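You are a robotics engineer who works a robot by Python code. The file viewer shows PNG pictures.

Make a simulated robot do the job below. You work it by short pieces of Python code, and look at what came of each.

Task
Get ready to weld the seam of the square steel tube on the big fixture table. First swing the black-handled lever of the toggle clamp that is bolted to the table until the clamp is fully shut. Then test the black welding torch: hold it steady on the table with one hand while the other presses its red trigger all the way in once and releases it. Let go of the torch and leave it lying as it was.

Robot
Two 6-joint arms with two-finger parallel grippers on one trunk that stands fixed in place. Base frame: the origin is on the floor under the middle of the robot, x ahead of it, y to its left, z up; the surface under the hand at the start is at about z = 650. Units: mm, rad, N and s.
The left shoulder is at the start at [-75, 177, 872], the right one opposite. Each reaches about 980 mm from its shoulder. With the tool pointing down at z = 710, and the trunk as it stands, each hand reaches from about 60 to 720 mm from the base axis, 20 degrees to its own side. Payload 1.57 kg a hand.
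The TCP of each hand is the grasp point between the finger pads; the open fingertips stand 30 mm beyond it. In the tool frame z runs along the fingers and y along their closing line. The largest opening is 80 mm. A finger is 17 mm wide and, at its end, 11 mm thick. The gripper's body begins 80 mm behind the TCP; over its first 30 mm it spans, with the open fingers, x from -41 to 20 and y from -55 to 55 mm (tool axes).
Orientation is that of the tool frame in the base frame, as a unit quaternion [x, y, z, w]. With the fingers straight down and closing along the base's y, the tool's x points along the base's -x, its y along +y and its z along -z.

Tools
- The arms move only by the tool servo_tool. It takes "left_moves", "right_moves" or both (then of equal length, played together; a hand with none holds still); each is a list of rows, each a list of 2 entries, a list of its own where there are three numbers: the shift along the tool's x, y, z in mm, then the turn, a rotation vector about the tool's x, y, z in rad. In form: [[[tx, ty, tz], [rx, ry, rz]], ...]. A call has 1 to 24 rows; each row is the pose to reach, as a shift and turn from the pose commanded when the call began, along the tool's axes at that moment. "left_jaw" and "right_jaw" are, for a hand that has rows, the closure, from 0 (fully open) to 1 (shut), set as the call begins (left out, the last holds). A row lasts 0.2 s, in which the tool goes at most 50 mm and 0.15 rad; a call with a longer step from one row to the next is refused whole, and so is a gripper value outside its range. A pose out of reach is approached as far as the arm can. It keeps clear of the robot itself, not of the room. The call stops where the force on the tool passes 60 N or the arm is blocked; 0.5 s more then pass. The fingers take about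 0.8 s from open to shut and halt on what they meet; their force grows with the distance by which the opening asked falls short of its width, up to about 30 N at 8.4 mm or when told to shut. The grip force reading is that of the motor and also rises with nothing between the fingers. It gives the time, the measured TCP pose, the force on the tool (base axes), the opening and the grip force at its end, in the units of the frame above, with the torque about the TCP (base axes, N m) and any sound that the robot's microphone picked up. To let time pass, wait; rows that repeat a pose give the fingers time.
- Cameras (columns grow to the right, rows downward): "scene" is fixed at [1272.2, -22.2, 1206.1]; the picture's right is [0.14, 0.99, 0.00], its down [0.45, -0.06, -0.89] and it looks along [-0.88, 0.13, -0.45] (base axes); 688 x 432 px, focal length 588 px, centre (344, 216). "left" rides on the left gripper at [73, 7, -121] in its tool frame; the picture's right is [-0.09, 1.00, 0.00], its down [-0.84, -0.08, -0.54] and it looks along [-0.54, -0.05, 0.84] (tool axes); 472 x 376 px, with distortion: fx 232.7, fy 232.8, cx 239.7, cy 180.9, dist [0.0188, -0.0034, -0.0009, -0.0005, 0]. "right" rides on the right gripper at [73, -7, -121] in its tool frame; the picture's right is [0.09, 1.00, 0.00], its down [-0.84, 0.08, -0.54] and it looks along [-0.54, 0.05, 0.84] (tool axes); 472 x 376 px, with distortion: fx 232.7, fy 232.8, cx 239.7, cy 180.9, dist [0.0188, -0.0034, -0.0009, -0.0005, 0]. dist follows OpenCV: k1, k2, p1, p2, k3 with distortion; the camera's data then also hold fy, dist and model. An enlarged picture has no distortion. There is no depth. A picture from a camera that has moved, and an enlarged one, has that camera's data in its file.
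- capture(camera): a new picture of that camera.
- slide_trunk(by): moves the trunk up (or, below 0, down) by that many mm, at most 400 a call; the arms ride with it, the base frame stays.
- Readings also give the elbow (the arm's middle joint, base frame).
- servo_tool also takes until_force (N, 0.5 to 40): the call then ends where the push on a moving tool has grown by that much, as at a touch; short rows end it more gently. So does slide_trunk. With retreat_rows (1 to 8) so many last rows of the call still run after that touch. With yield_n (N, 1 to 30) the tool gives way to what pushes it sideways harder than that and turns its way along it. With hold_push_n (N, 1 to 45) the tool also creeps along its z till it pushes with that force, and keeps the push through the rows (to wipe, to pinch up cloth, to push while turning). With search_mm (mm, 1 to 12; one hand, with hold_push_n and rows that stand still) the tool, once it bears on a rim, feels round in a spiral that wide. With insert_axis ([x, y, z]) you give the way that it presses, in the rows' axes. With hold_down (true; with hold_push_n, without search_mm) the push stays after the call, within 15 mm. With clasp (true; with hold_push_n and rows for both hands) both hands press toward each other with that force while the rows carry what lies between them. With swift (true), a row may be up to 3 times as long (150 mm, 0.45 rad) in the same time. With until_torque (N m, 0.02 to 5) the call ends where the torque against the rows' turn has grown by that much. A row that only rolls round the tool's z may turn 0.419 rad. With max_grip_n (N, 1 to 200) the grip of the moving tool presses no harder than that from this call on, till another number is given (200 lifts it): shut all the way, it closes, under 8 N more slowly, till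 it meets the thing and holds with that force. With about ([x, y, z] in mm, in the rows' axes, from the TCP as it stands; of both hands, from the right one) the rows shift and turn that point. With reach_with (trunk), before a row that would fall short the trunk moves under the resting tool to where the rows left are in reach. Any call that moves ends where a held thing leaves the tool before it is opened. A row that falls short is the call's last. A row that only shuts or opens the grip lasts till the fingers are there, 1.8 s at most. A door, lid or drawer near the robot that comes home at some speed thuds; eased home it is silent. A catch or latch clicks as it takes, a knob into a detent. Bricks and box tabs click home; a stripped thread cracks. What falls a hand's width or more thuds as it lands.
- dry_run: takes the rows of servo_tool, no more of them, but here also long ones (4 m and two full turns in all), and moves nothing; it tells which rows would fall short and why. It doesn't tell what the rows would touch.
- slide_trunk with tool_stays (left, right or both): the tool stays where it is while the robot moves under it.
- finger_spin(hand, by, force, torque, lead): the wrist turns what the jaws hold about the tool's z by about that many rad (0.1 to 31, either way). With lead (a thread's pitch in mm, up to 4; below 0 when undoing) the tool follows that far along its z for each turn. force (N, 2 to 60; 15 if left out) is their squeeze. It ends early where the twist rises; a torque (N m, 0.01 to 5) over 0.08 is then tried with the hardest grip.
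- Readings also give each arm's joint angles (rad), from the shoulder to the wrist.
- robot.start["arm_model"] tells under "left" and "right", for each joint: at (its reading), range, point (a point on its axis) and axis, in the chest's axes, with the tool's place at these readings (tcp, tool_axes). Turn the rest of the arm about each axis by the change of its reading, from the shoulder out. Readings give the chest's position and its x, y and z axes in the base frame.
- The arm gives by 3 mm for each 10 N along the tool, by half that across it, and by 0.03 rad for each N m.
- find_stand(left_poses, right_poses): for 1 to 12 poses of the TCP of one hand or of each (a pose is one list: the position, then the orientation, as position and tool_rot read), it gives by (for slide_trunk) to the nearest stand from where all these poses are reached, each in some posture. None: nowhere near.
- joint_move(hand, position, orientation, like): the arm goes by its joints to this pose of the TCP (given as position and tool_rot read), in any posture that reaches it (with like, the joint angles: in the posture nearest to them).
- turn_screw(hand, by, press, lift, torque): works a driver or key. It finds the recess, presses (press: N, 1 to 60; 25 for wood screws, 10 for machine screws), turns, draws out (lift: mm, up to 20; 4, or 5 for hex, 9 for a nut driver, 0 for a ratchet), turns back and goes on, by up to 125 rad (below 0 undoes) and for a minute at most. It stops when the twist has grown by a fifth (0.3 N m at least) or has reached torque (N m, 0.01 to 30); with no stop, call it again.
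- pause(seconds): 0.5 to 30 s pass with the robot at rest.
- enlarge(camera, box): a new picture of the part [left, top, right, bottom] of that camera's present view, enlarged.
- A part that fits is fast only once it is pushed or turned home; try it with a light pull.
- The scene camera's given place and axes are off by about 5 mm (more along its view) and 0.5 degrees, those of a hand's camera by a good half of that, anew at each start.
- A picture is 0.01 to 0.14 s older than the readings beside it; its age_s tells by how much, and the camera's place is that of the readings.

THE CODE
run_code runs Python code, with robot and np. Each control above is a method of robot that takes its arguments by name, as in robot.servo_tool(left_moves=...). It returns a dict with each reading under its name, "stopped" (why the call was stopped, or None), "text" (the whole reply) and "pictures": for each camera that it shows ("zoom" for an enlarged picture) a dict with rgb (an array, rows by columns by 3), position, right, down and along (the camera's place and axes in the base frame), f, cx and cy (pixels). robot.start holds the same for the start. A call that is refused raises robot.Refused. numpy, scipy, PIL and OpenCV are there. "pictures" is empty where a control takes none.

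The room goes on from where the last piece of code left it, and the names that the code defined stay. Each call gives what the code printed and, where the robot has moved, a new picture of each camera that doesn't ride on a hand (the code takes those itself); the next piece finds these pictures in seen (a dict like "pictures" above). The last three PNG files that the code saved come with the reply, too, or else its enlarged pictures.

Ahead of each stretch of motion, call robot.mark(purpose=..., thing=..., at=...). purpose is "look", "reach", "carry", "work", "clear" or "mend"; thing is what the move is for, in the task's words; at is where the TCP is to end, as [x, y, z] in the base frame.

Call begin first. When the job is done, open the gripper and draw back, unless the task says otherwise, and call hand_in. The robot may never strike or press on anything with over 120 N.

Request:
begin()

```text
The code runs in /workdir/runs/start0.
time: 0.0
left_position: [391.4, 265.2, 1035.9]
left_tool_rot: [-0.001, 1.0, 0.0, -0.001]
left_force: [-0.4, 0.1, 0.4]
left_wrist_torque: [0.0, 0.01, 0.0]
left_grip_width: 79.8
left_grasp_force: 0.1
left_joint angles: [0.229, 0.002, 0.0, 1.166, 0.045, 1.377, -0.232]
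left_elbow: [-7.8, 177.9, 1208.7]
right_position: [542.1, -75.0, 1023.9]
right_tool_rot: [0.0, 1.0, 0.0, 0.0]
right_force: [-0.4, -0.5, 0.0]
right_wrist_torque: [0.04, 0.0, 0.03]
right_grip_width: 79.8
right_grasp_force: 0.0
right_joint angles: [-0.188, 0.635, 0.0, 0.845, -0.038, 1.375, 0.194]
right_elbow: [175.6, -135.5, 1106.9]
trunk travel left (down, up): [-153.0, 174.0]
chest position: [-104.7, 0.2, 879.1]
chest axes: [[0.9804, -0.0002, -0.1968], [0.0002, 1.0, 0.0], [0.1968, 0.0, 0.9804]]
at 0 s; pictures: scene
```

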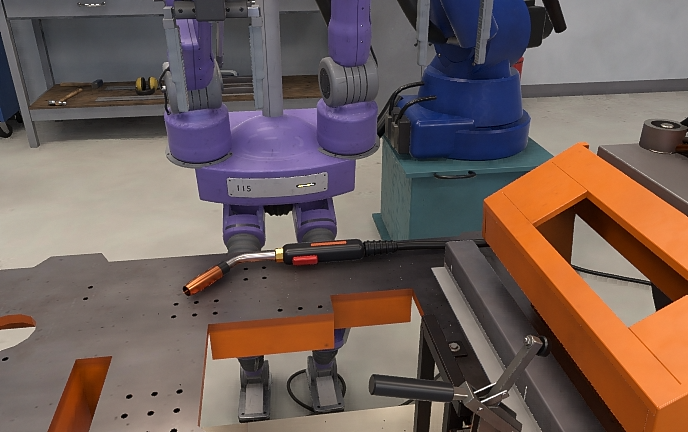

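```python
from PIL import Image
import json
def save(p,name,s=1):
    im=Image.fromarray(p['rgb'])
    if s!=1: im=im.resize((int(im.width*s),int(im.height*s)),Image.LANCZOS)
    im.save(name)
print(robot.start.keys())
print(robot.start['arm_model'])
sc=robot.start['pictures']['scene']
print({k:v for k,v in sc.items() if k!='rgb'})
L=robot.capture(camera='left'); R=robot.capture(camera='right')
print(L['text'])
L0=L['pictures']['left'];R0=R['pictures']['right']
print({k:v for k,v in L0.items() if k!='rgb'})
print({k:v for k,v in R0.items() if k!='rgb'})
save(sc,'sc.png',2);save(L0,'l.png',2);save(R0,'r.png',2)
```

```text
dict_keys(['stopped', 'text', 'time', 'left_position', 'left_tool_rot', 'left_force', 'left_wrist_torque', 'left_grip_width', 'left_grasp_force', 'left_joint angles', 'left_elbow', 'right_position', 'right_tool_rot', 'right_force', 'right_wrist_torque', 'right_grip_width', 'right_grasp_force', 'right_joint angles', 'right_elbow', 'trunk travel left (down, up)', 'chest position', 'chest axes', 'pictures', 'arm_model'])
{'left': {'at': [0.22811, 0.00105, 0.0, 1.16605, 0.04538, 1.37776, -0.23265], 'range': [[-2.25147, 2.25147], [-0.90757, 1.46608], [0.0, 0.0], [0.48869, 2.9147], [-2.86234, 2.86234], [-2.00713, 2.00713], [-3.00197, 3.00197]], 'point': [[30.0, 176.6, -161.9], [30.0, 176.6, 0.0], [30.1, 176.6, 103.0], [30.3, 176.6, 343.2], [314.0, 242.5, 467.9], [411.4, 265.1, 467.9], [424.2, 265.1, 404.2]], 'axis': [[0.0, 0.0, 1.0], [0.0, 0.0, 0.0], [0.0, 0.0, 0.0], [0.0, 0.0, 0.0], [-0.9741, -0.2261, 0.0], [-0.2259, 0.9731, -0.0453], [-0.1968, -0.0001, 0.9804]], 'slides': [False, False, False, False, False, False, False], 'tcp': [454.7, 265.1, 252.2], 'tool_axes': [[-0.9804, 0.0001, -0.1968], [0.0001, 1.0, 0.0001], [0.1968, 0.0001, -0.9804]]}, 'right': {'at':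 [-0.18919, 0.636, 0.0, 0.84509, -0.0377, 1.37602, 0.19321], 'range': [[-2.25147, 2.25147], [-0.90757, 1.46608], [0.0, 0.0], [0.48869, 2.9147], [-2.86234, 2.86234], [-2.00713, 2.00713], [-3.00197, 3.00197]], 'point': [[30.0, -176.6, -161.9], [30.0, -176.6, 0.0], [90.1, -165.1, 82.8], [230.2, -138.2, 276.1], [463.0, -93.7, 486.4], [561.2, -74.8, 486.3], [574.0, -74.8, 422.6]], 'axis': [[0.0, 0.0, -1.0], [0.0, 0.0, 0.0], [0.0, 0.0, 0.0], [0.0, 0.0, 0.0], [0.9822, 0.1881, 0.0], [-0.1879, 0.9815, -0.0378], [0.197, 0.0, -0.9804]], 'slides': [False, False, False, False, False, False, False], 'tcp': [604.5, -74.8, 270.7], 'tool_axes': [[-0.9804, 0.0003, -0.197], [0.0003, 1.0, 0.0001], [0.197, 0.0, -0.9804]]}}
{'position': array([1272.2,  -22.2, 1206.1]), 'right': array([0.1406, 0.9901, 0.    ]), 'down': array([ 0.4495, -0.0638, -0.891 ]), 'along': array([-0.8821,  0.1252, -0.454 ]), 'f': 587.6, 'cx': 344.0, 'cy': 216.0, 'age_s': 0.03}
taken
{'position': array([ 317.8,  272.4, 1156.9]), 'right': array([9.190e-02, 9.957e-01, 9.000e-04]), 'down': array([ 0.8367, -0.0777,  0.542 ]), 'along': array([ 0.5398, -0.0492, -0.8403]), 'f': 232.7, 'cx': 239.7, 'cy': 180.9, 'fy': 232.8, 'dist': array([ 0.0188, -0.0034, -0.0009, -0.0005,  0.    ]), 'model': 'radial', 'age_s': 0.045}
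{'position': array([ 467.1,  -82. , 1146. ]), 'right': array([-9.080e-02,  9.959e-01, -3.000e-04]), 'down': array([0.8373, 0.0765, 0.5414]), 'along': array([ 0.5392,  0.0489, -0.8408]), 'f': 232.7, 'cx': 239.7, 'cy': 180.9, 'fy': 232.8, 'dist': array([ 0.0188, -0.0034, -0.0009, -0.0005,  0.    ]), 'model': 'radial', 'age_s': 0.054}
at 0 s; pictures: sc.png, l.png, r.png
```

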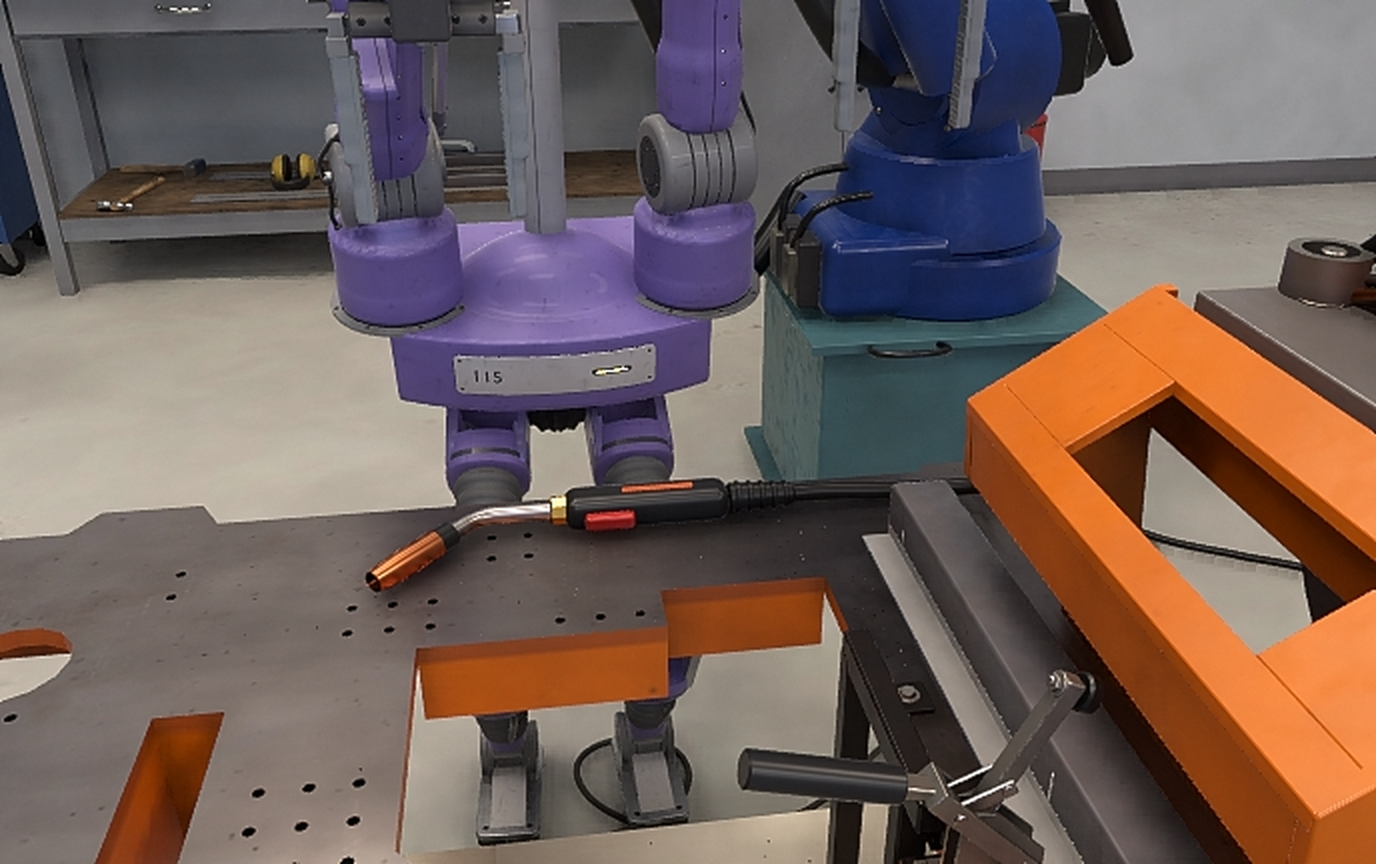

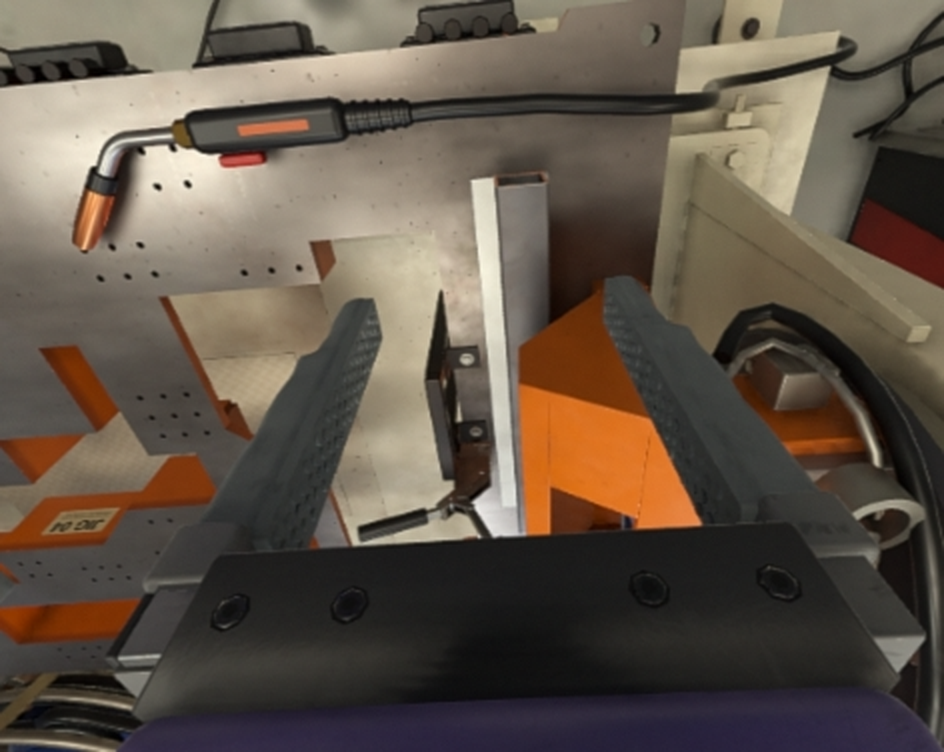

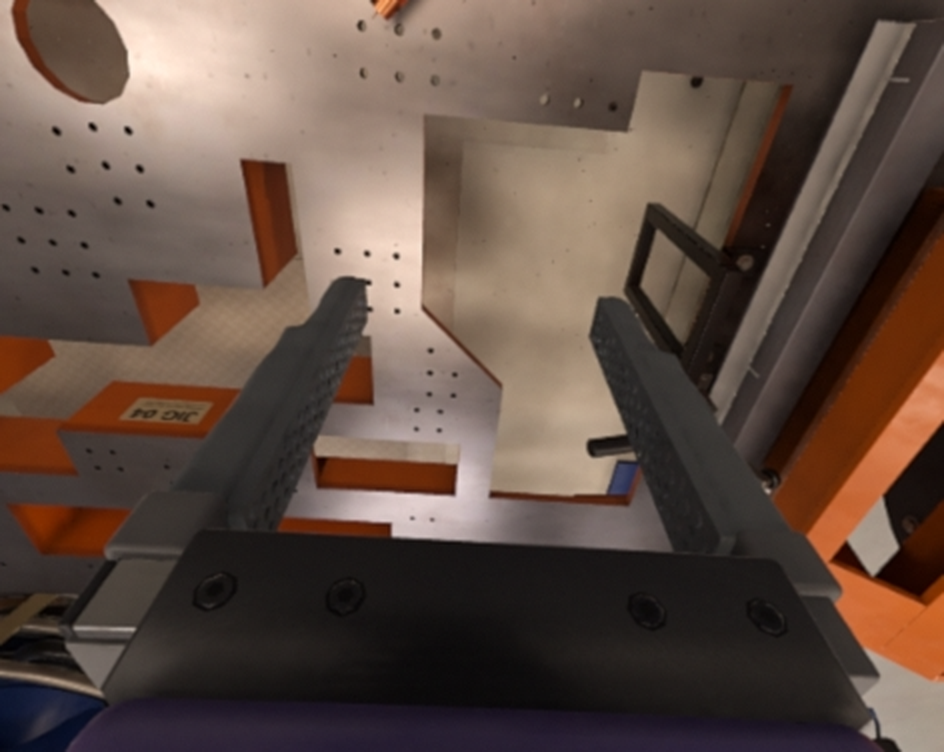

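```python
Z1=robot.enlarge(camera='scene',box=[355,310,575,432])['pictures']['zoom']
Z2=robot.enlarge(camera='left',box=[170,205,270,285])['pictures']['zoom']
Z3=robot.enlarge(camera='right',box=[280,165,410,265])['pictures']['zoom']
for z in (Z1,Z2,Z3): print(z['rgb'].shape,{k:v for k,v in z.items() if k!='rgb'})
save(Z1,'a.png',2);save(Z2,'b.png',2);save(Z3,'c.png',2)
```

```text
(432, 688, 3) {'position': array([1272.2,  -22.2, 1206.1]), 'right': array([0.1406, 0.9901, 0.    ]), 'down': array([ 0.4495, -0.0638, -0.891 ]), 'along': array([-0.8821,  0.1252, -0.454 ]), 'f': 1837.5, 'cx': -34.4, 'cy': -243.5, 'age_s': 0.03}
(376, 472, 3) {'position': array([ 317.8,  272.4, 1156.9]), 'right': array([9.190e-02, 9.957e-01, 9.000e-04]), 'down': array([ 0.8367, -0.0777,  0.542 ]), 'along': array([ 0.5398, -0.0492, -0.8403]), 'f': 1098.3, 'cx': 328.5, 'cy': -113.5, 'age_s': 0.045}
(376, 472, 3) {'position': array([ 467.1,  -82. , 1146. ]), 'right': array([-9.080e-02,  9.959e-01, -3.000e-04]), 'down': array([0.8373, 0.0765, 0.5414]), 'along': array([ 0.5392,  0.0489, -0.8408]), 'f': 853.4, 'cx': -147.7, 'cy': 63.3, 'age_s': 0.054}
at 0 s; pictures: a.png, b.png, c.png
```

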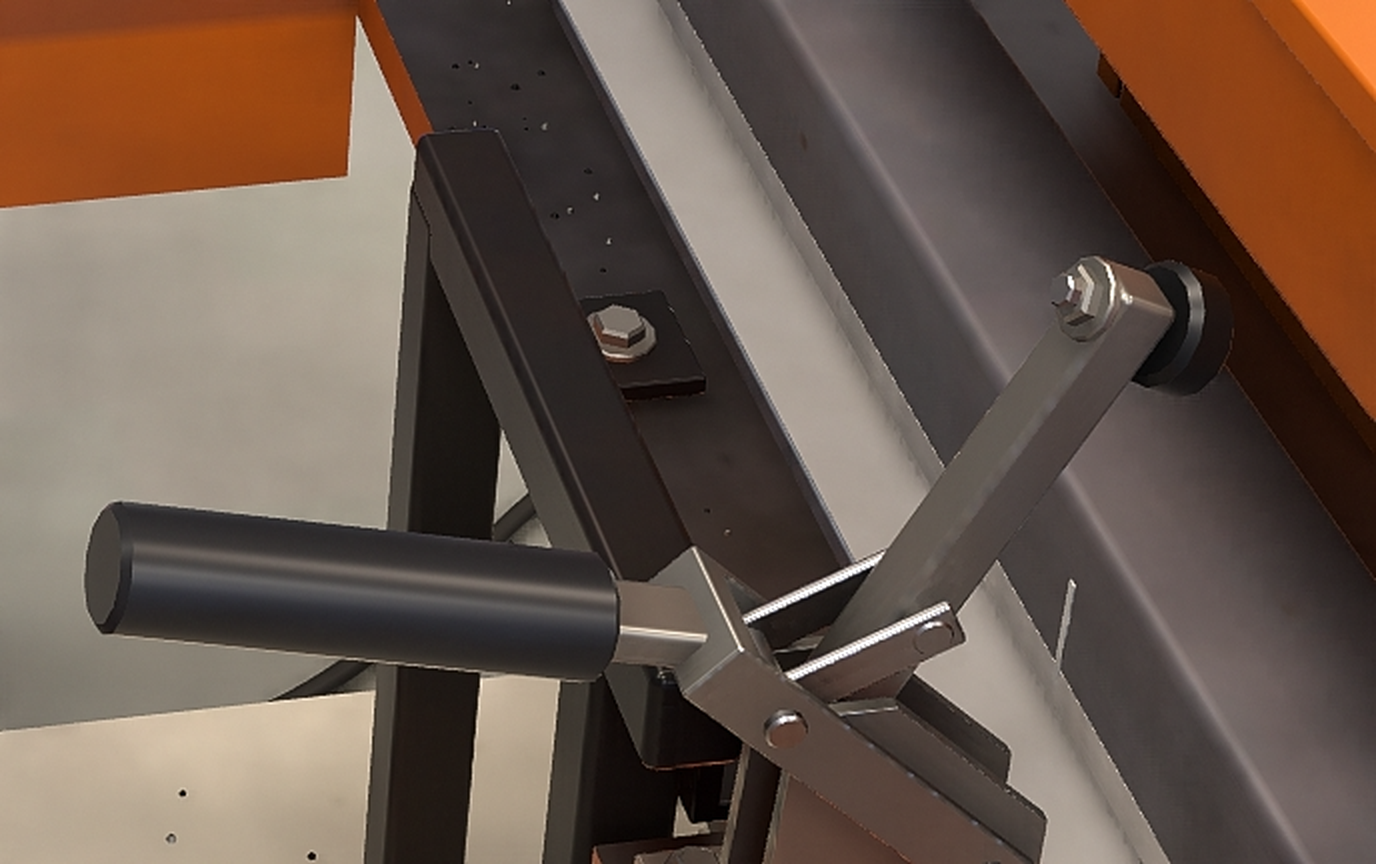

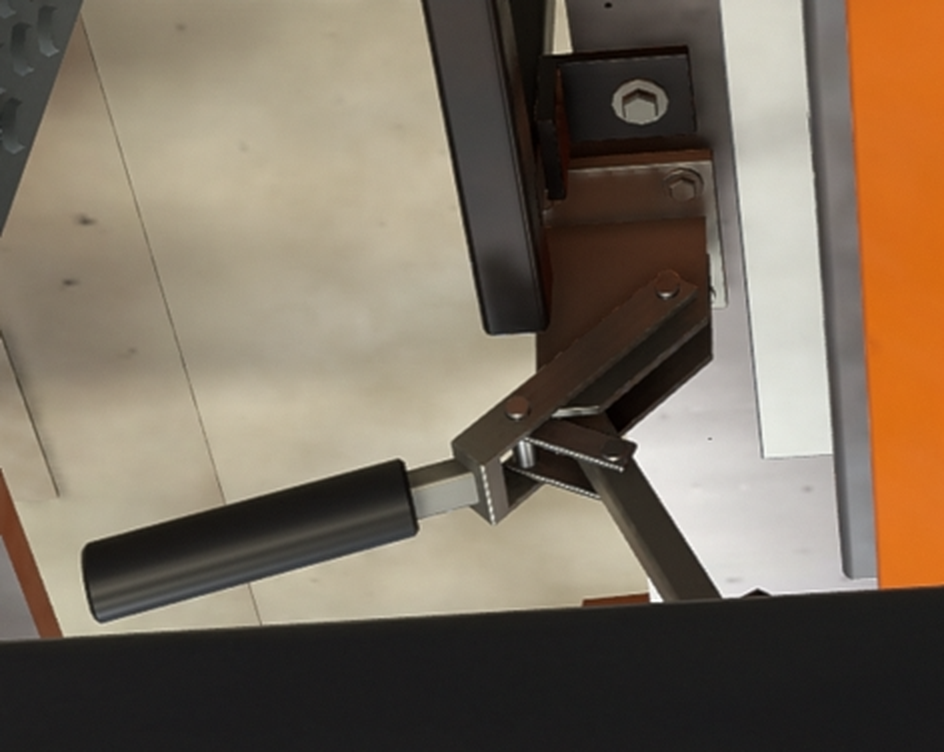

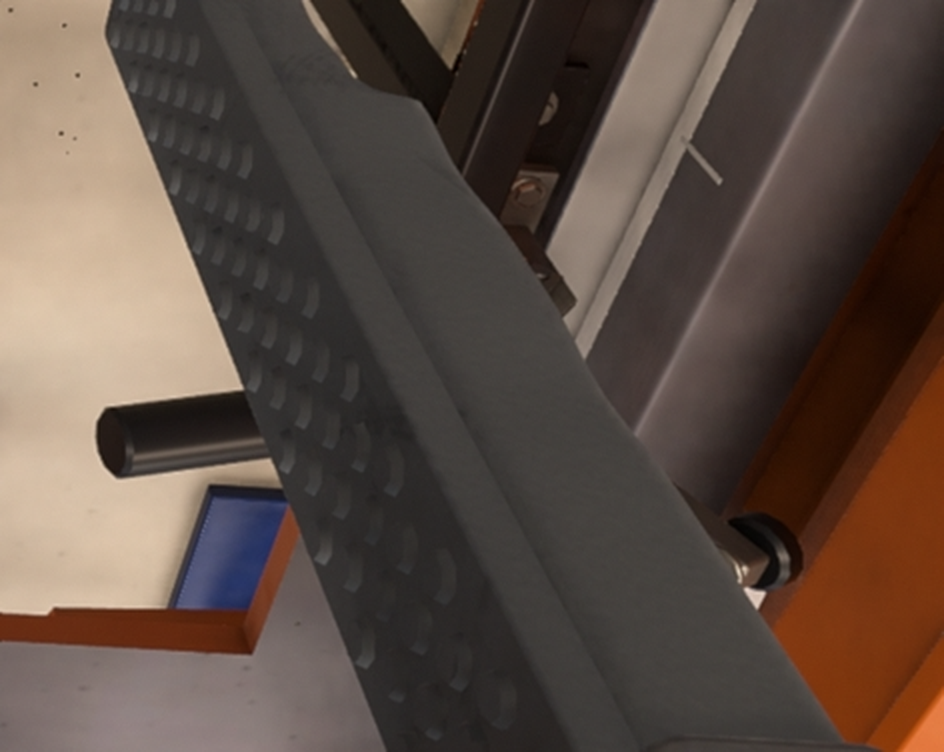

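```python
import cv2
from scipy.spatial.transform import Rotation as Rot
np.set_printoptions(precision=2,suppress=True)
def ray(p,u,v,s=1):
    u=(u+0.5)/s-0.5 if s!=1 else u; v=(v+0.5)/s-0.5 if s!=1 else v
    if 'dist' in p:
        K=np.array([[p['f'],0,p['cx']],[0,p['fy'],p['cy']],[0,0,1]])
        x,y=cv2.undistortPoints(np.array([[[u,v]]],float),K,np.array(p['dist']))[0,0]
    else:
        x=(u-p['cx'])/p['f'];y=(v-p['cy'])/p['f']
    d=np.array(p['along'])+x*np.array(p['right'])+y*np.array(p['down'])
    return np.array(p['position'],float),d/np.linalg.norm(d)
def tri(*rs):
    A=np.zeros((3,3));b=np.zeros(3)
    for o,d in rs:
        M=np.eye(3)-np.outer(d,d);A+=M;b+=M@o
    X=np.linalg.solve(A,b)
    return X,[round(float(np.linalg.norm(np.cross(X-o,d))),1) for o,d in rs]
def onp(r,ax,val):
    o,d=r;return o+d*(val-o[ax])/d[ax]
def proj(p,X,s=1):
    d=np.array(X,float)-p['position'];c=np.array([d@p['right'],d@p['down'],d@p['along']])
    if 'dist' in p:
        K=np.array([[p['f'],0,p['cx']],[0,p['fy'],p['cy']],[0,0,1]])
        uv=cv2.projectPoints(c[None],np.zeros(3),np.zeros(3),K,np.array(p['dist']))[0][0,0]
    else: uv=np.array([p['cx']+p['f']*c[0]/c[2],p['cy']+p['f']*c[1]/c[2]])
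    return (uv+0.5)*s-0.5
print('handle tip',tri(ray(Z1,103,568,2),ray(Z2,92,583,2),ray(Z3,110,441,2)))
print('handle root',tri(ray(Z1,612,618,2),ray(Z2,409,497,2)))
print('pin mid (two faces)',tri(ray(Z1,786,729,2),ray(Z2,517,407,2)))
print('pin link(two faces)',tri(ray(Z1,934,636,2),ray(Z2,613,447,2)))
print('rubber',tri(ray(Z1,1190,325,2),ray(Z3,770,550,2)))
print('bolt1',tri(ray(sc,908,693,2),ray(L0,466,358,2),ray(R0,745,262,2)))
print('tube near corner',tri(ray(sc,864,536,2),ray(L0,472,180,2),ray(R0,878,21,2)))
for n,a,b,c in [('h1',(560,620),(244,272),(545,99)),('h3',(640,613),(299,268),(613,106)),('h4',(347,633),(100,278),(363,73)),('h5',(431,626),(155,274),(435,80))]:
    print(n,tri(ray(sc,*a,2),ray(L0,*b,2),ray(R0,*c,2)))
Z4=robot.enlarge(camera='scene',box=[265,215,405,295])['pictures']['zoom']
Z5=robot.enlarge(camera='left',box=[75,25,195,110])['pictures']['zoom']
Z6=robot.enlarge(camera='scene',box=[170,230,310,315])['pictures']['zoom']
save(Z4,'a.png',2);save(Z5,'b.png',2);save(Z6,'c.png',2)
```

```text
handle tip (array([812.17,  71.43, 769.25]), [0.7, 2.7, 2.8])
handle root (array([814.99, 158.9 , 748.83]), [2.2, 2.2])
pin mid (two faces) (array([815.88, 190.26, 719.36]), [4.8, 4.8])
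pin link(two faces) (array([815.04, 217.32, 736.48]), [3.3, 3.3])
rubber (array([809.5 , 260.71, 795.68]), [0.8, 0.8])
bolt1 (array([629.78, 227.02, 653.32]), [2.1, 3.0, 3.6])
tube near corner (array([415.58, 254.89, 651.13]), [1.7, 4.1, 5.0])
h1 (array([494.77, -17.22, 645.55]), [1.5, 2.7, 3.4])
h3 (array([495.1 ,  47.25, 646.01]), [1.4, 3.1, 3.7])
h4 (array([ 488.65, -184.54,  645.69]), [1.9, 1.7, 2.8])
h5 (array([ 488.62, -119.47,  645.77]), [1.9, 2.4, 3.3])
at 0 s; pictures: a.png, b.png, c.png
```

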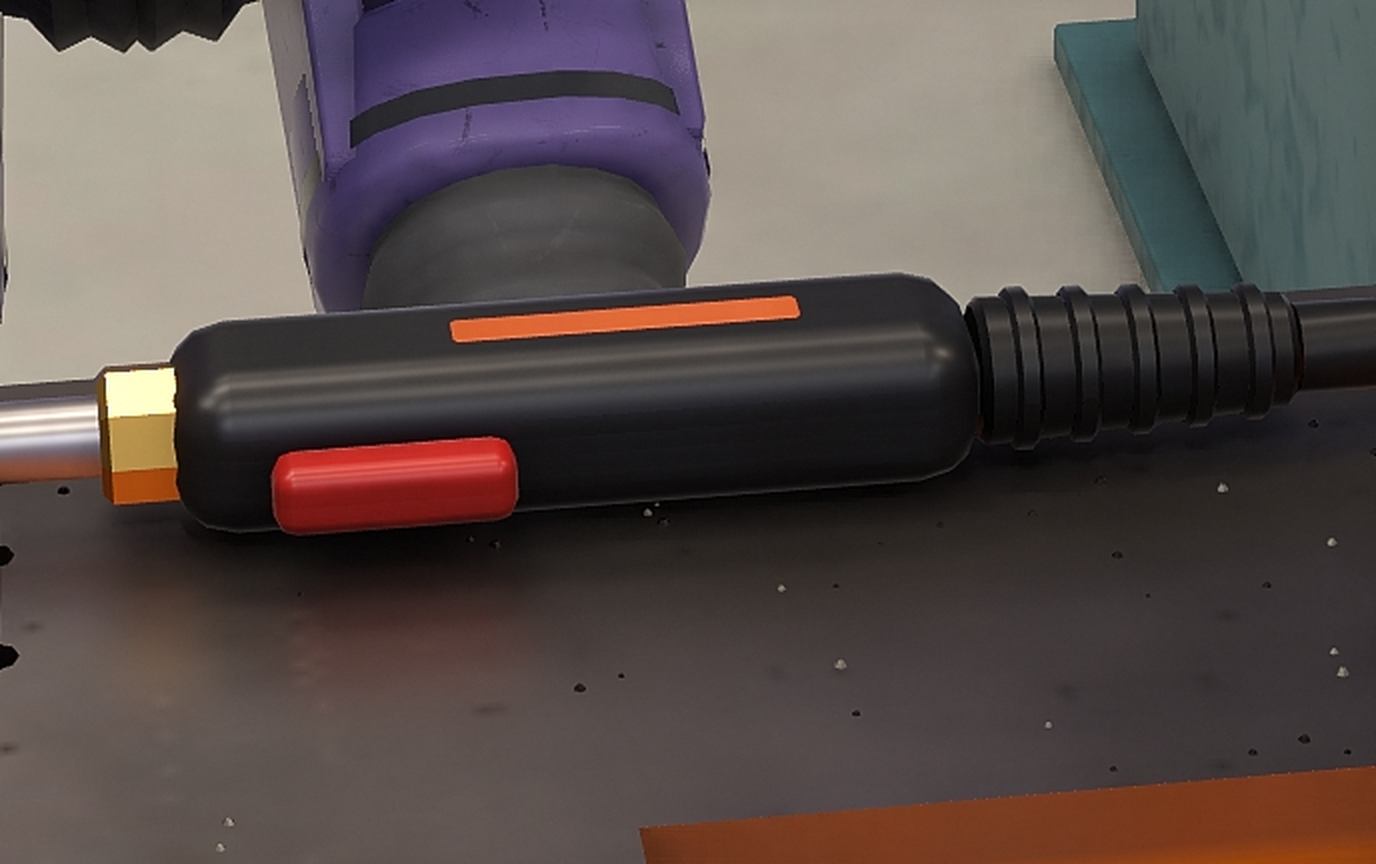

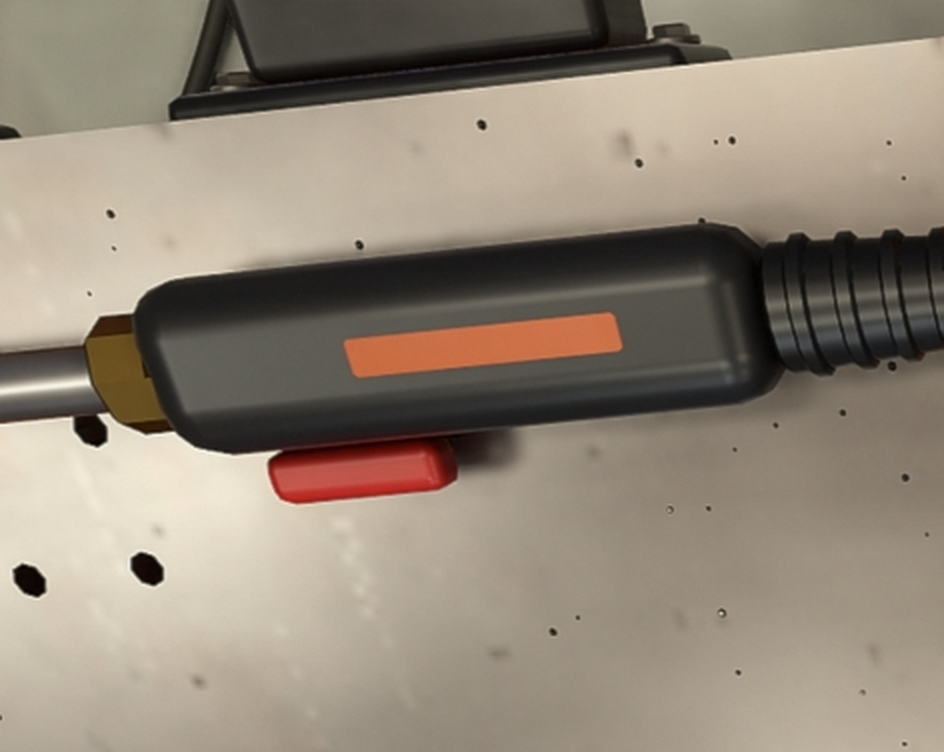

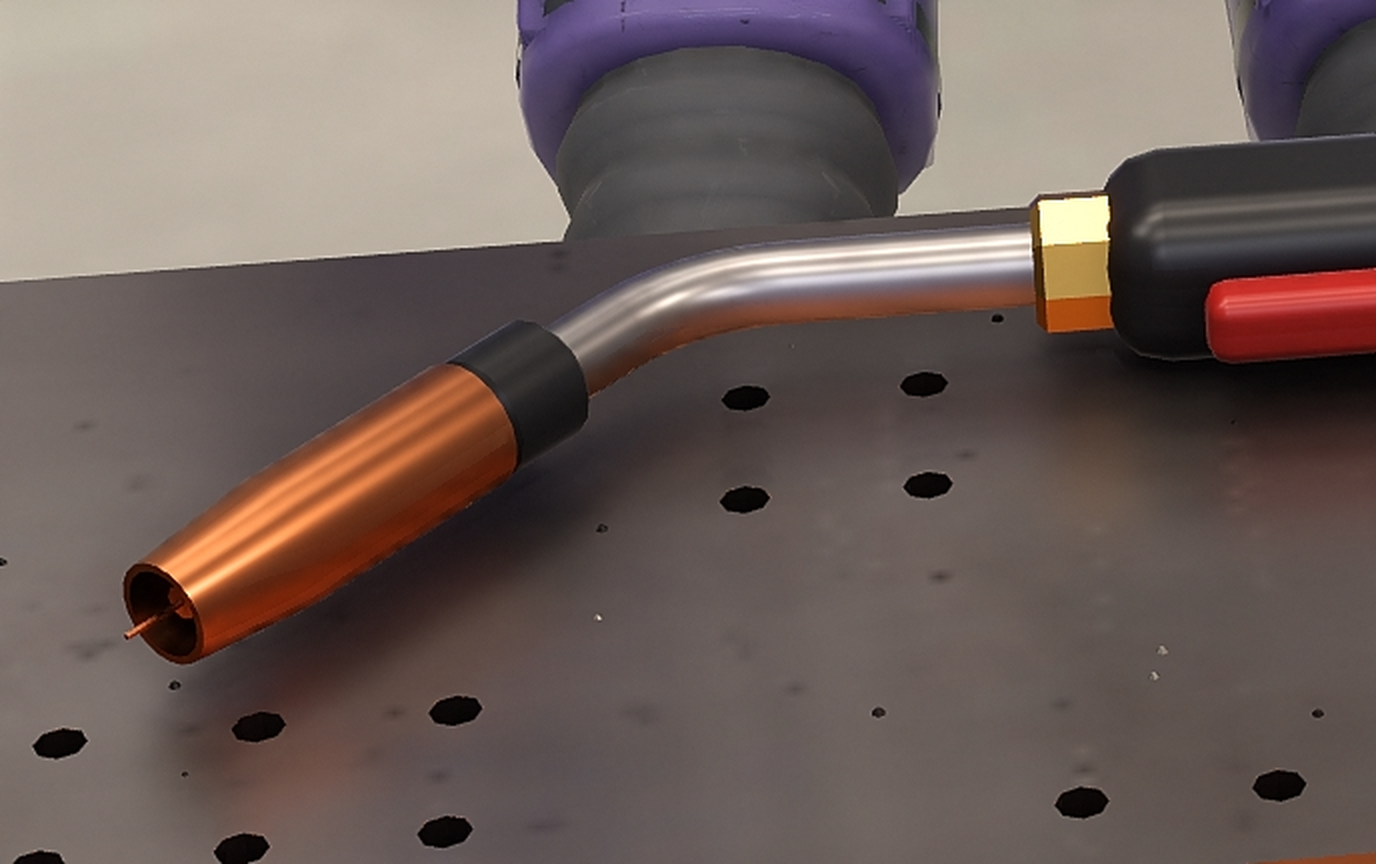

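```python
for n,a,b in [('lab1',(450,321),(344,341)),('lab2',(454,343),(354,379)),('lab3',(797,295),(614,312)),('lab4',(801,317),(623,350))]:
    print(n,tri(ray(Z4,*a,2),ray(Z5,*b,2)))
print('sp',tri(ray(Z4,580,688,2),ray(Z5,553,632,2)),tri(ray(Z4,840,665,2),ray(Z5,722,613,2)),tri(ray(Z4,1117,555,2),ray(Z5,905,477,2)))
# trigger
print('trig L',tri(ray(Z4,274,497,2),ray(Z5,276,492,2)),'R',tri(ray(Z4,518,484,2),ray(Z5,457,478,2)))
for z in (660,665,670):
  print(z,[onp(ray(Z5,*q,2),2,z) for q in [(295,503),(440,489),(240,454),(740,403),(180,279),(700,223)]])
# clamp in plane
for n,q in [('pivot',(667,285)),('mid',(517,407)),('link',(613,447))]:
    print(n,[onp(ray(Z2,*q,2),0,x) for x in (798,802,806)])
for n,q in [('pivot',(1003,868)),('mid',(786,729)),('link',(934,636))]:
    print(n,[onp(ray(Z1,*q,2),0,x) for x in (822,826,830)])
Z7=robot.enlarge(camera='scene',box=[420,120,688,432])['pictures']['zoom']
Z8=robot.enlarge(camera='left',box=[200,120,400,280])['pictures']['zoom']
Z9=robot.enlarge(camera='right',box=[272,60,472,350])['pictures']['zoom']
save(Z7,'a.png',2);save(Z8,'b.png',2);save(Z9,'c.png',2)
```

```text
lab1 (array([349.26,  48.11, 679.27]), [0.1, 0.1])
lab2 (array([357.31,  47.85, 679.36]), [0.2, 0.2])
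lab3 (array([349.17, 112.48, 679.66]), [0.1, 0.1])
lab4 (array([357.06, 112.13, 679.43]), [0.0, 0.0])
sp (array([424.72,  63.03, 646.82]), [0.2, 0.2]) (array([424.02, 109.33, 646.86]), [0.1, 0.1]) (array([395.14, 164.81, 646.88]), [0.0, 0.0])
trig L (array([381.64,  12.53, 664.44]), [0.6, 0.6]) R (array([382.55,  57.15, 663.47]), [0.2, 0.2])
660 [array([385.03,  13.27, 660.  ]), array([385.18,  50.77, 660.  ]), array([372.68,   4.05, 660.  ]), array([372.75, 130.76, 660.  ]), array([334.12,   5.26, 660.  ]), array([334.11, 131.23, 660.  ])]
665 [array([384.35,  15.88, 665.  ]), array([384.5,  53. , 665. ]), array([372.13,   6.75, 665.  ]), array([372.19, 132.19, 665.  ]), array([333.96,   7.95, 665.  ]), array([333.95, 132.65, 665.  ])]
670 [array([383.67,  18.49, 670.  ]), array([383.82,  55.23, 670.  ]), array([371.57,   9.45, 670.  ]), array([371.64, 133.61, 670.  ]), array([333.79,  10.64, 670.  ]), array([333.78, 134.07, 670.  ])]
pivot [array([798.  , 231.25, 690.38]), array([802.  , 230.91, 686.5 ]), array([806.  , 230.56, 682.61])]
mid [array([798.  , 188.59, 733.18]), array([802.  , 187.9 , 729.65]), array([806.  , 187.2 , 726.12])]
link [array([798.  , 216.07, 749.44]), array([802.  , 215.6 , 746.04]), array([806.  , 215.13, 742.65])]
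pivot [array([822.  , 237.95, 684.61]), array([826.  , 235.64, 689.24]), array([830.  , 233.33, 693.88])]
mid [array([822.  , 192.55, 725.09]), array([826.  , 190.64, 729.37]), array([830.  , 188.73, 733.64])]
link [array([822.  , 217.25, 743.35]), array([826.  , 215.12, 747.46]), array([830.  , 213.  , 751.57])]
at 0 s; pictures: a.png, b.png, c.png
```

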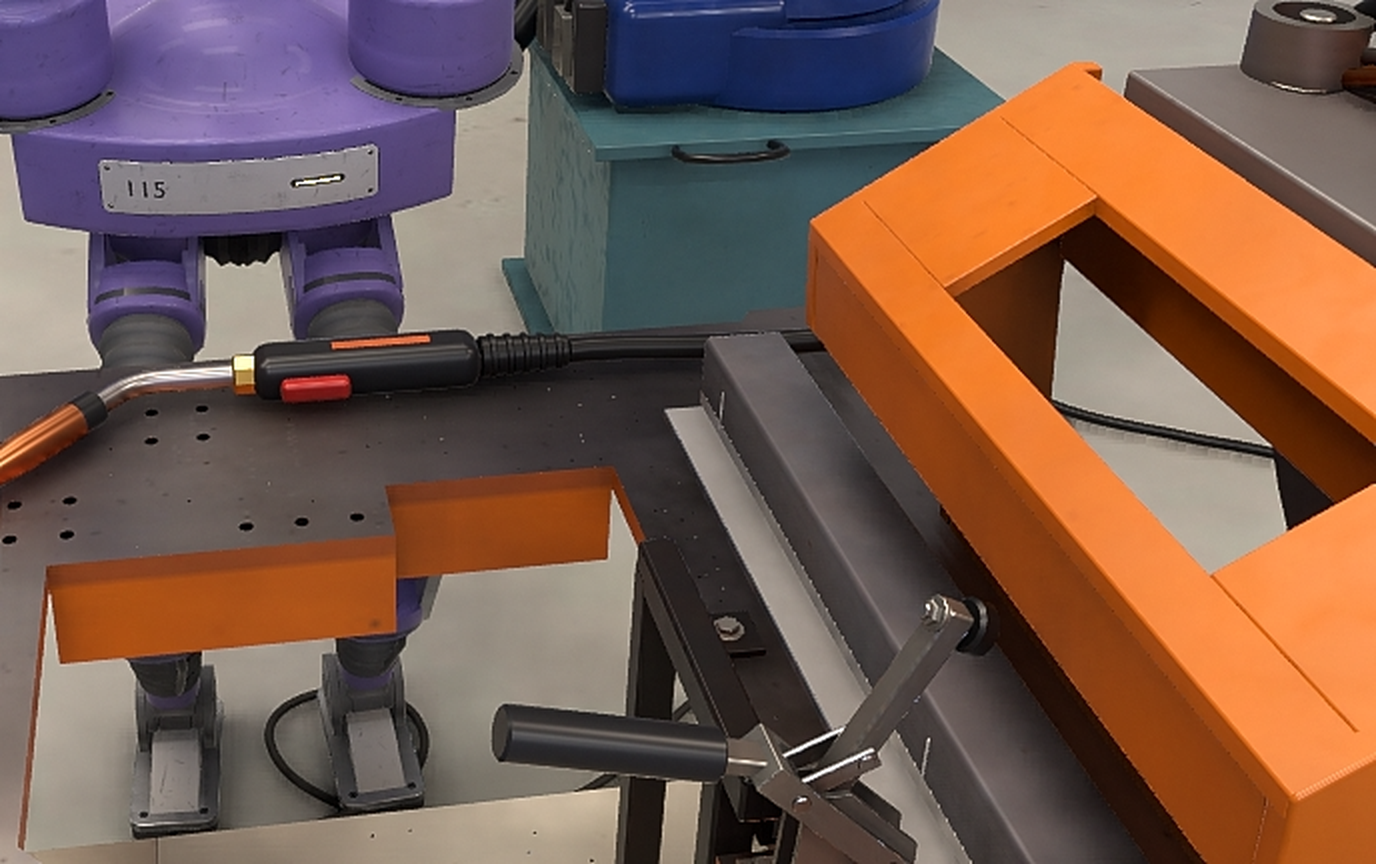

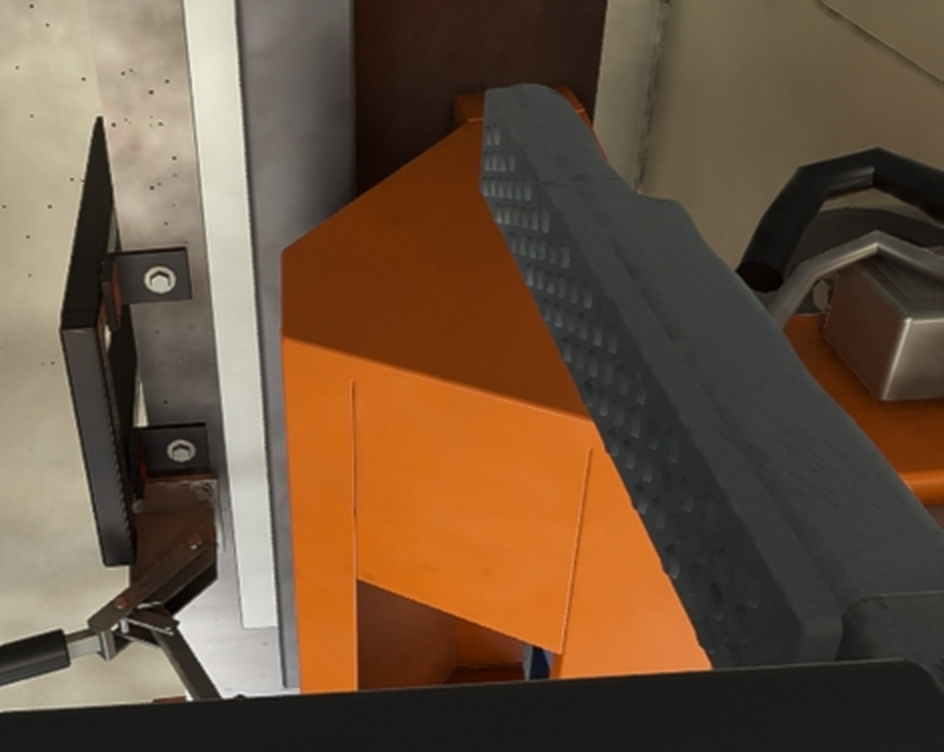

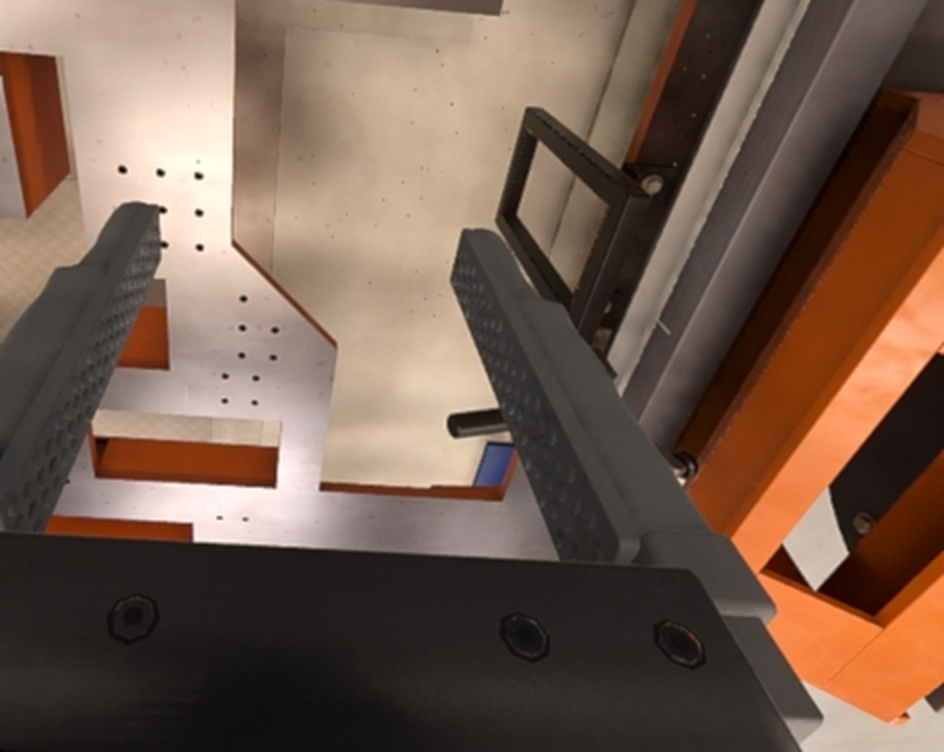

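```python
print('orange top corner',tri(ray(Z7,812,222,2),ray(Z8,282,337,2)))
print('orange low corner',tri(ray(Z7,808,322,2),ray(Z8,283,252,2)))
c=tri(ray(Z7,812,222,2),ray(Z8,282,337,2))[0]
print('far corner',onp(ray(Z7,1293,800,2),2,c[2]))
print('opening corner',tri(ray(Z7,946,289,2),ray(Z8,358,578,2)))
print('black frame',tri(ray(Z1,420,135,2),ray(Z8,62,328,2)),tri(ray(Z1,498,130,2),ray(Z8,100,328,2)))
c=tri(ray(Z1,420,135,2),ray(Z8,62,328,2))[0]
print(onp(ray(Z2,485,332,2),2,c[2]),onp(ray(Z2,545,330,2),2,c[2]))
print('tube top',tri(ray(Z7,708,340,2),ray(L0,498,186,2)),tri(ray(Z7,782,334,2),ray(L0,548,181,2)))
def zoomat(cam,base,X,half=12):
    u,v=proj(base,X)
    h,w=base['rgb'].shape[:2]
    hw=half*w/h
    box=[int(round(u-hw)),int(round(v-half)),int(round(u+hw)),int(round(v+half))]
    box=[max(0,box[0]),max(0,box[1]),min(w,box[2]),min(h,box[3])]
    return robot.enlarge(camera=cam,box=box)['pictures']['zoom']
A=zoomat('scene',sc,[690,-180,647],50);B=zoomat('left',L0,[690,-180,647],30);C=zoomat('right',R0,[690,-180,647],40)
save(A,'a.png',1);save(B,'b.png',1);save(C,'c.png',1)
```

```text
orange top corner (array([543.9 , 284.54, 842.46]), [0.4, 0.4])
orange low corner (array([544.93, 288.85, 783.35]), [0.2, 0.2])
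far corner [950.79 286.3  842.46]
opening corner (array([651.46, 307.92, 857.53]), [0.2, 0.2])
black frame (array([624.28, 180.23, 708.53]), [0.0, 0.0]) (array([625.57, 198.52, 708.89]), [0.7, 0.7])
[793.46 178.49 708.53] [794.26 195.94 708.53]
tube top (array([416.96, 280.  , 701.03]), [0.6, 0.6]) (array([417.01, 327.3 , 701.62]), [0.2, 0.2])
at 0 s; pictures: a.png, b.png, c.png
```

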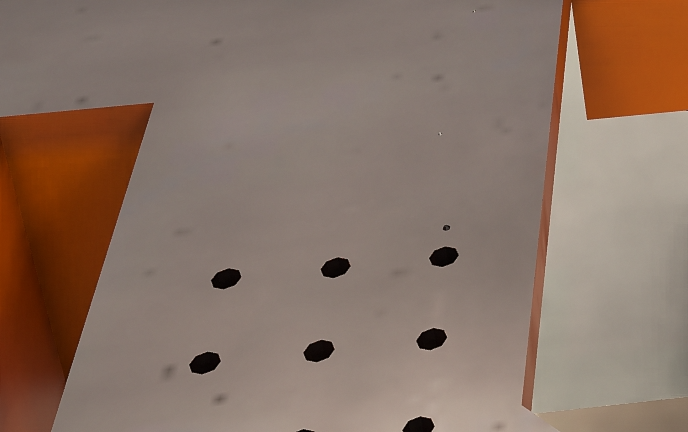

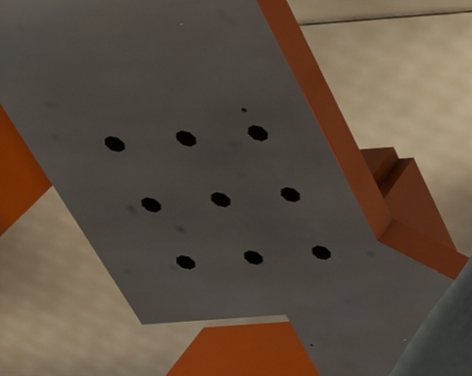

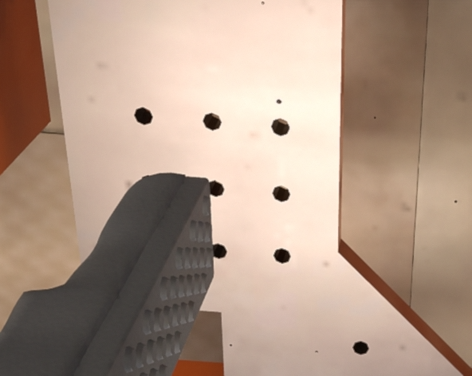

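```python
from scipy.optimize import least_squares
from scipy import ndimage as ndi
def blob(z,u,v,r=22):
    g=z['rgb'].astype(float).mean(2)
    u0,v0=int(round(u)),int(round(v))
    a,b=max(0,v0-r),max(0,u0-r)
    w=g[a:v0+r,b:u0+r]
    th=(np.median(w)+w.min())/2
    lab,n=ndi.label(w<th)
    best=max(range(1,n+1),key=lambda i:(lab==i).sum())
    m=ndi.binary_fill_holes(lab==best)
    cy,cx=ndi.center_of_mass(m)
    return cx+b,cy+a
obs=[] # (name, table?, [(cam,pic,u,v)])
def h(u): return (u+0.5)/2-0.5
for i,(a,b,c) in enumerate([((226,278),(114,143),(143,116)),((335,267),(186,138),(212,121)),((443,256),(257,132),(280,127)),((431,339),(290,194),(281,194)),((204,362),(151,204),None),((318,351),(220,199),None),(None,(321,252),(282,256))]):
    o=[]
    if a:o.append(('s',A,*blob(A,*a)))
    if b:o.append(('l',B,*blob(B,*b,16)))
    if c:o.append(('r',C,*blob(C,*c,16)))
    obs.append((f'g{i}',True,o))
for n,a,b in [('lab1',(450,321),(344,341)),('lab2',(454,343),(354,379)),('lab3',(797,295),(614,312)),('lab4',(801,317),(623,350))]:
    obs.append((n,False,[('s',Z4,h(a[0]),h(a[1])),('l',Z5,h(b[0]),h(b[1]))]))
for n,a,b in [('sp1',(580,688),(553,632)),('sp2',(840,665),(722,613)),('sp3',(1117,555),(905,477))]:
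    obs.append((n,True,[('s',Z4,h(a[0]),h(a[1])),('l',Z5,h(b[0]),h(b[1]))]))
obs.append(('oc',False,[('s',Z7,h(812),h(222)),('l',Z8,h(282),h(337))]))
obs.append(('bolt',False,[('s',Z1,h(619),h(320)),('l',Z8,h(159),h(281)),('r',Z9,h(654),h(185))]))
A2=zoomat('scene',sc,[480,-70,647],60);B2=zoomat('left',L0,[480,-70,647],50);C2=zoomat('right',R0,[500,-70,647],58)
save(A2,'a.png',2);save(B2,'b.png',2);save(C2,'c.png',2)
```

```text
at 0 s; pictures: a.png, b.png, c.png
```

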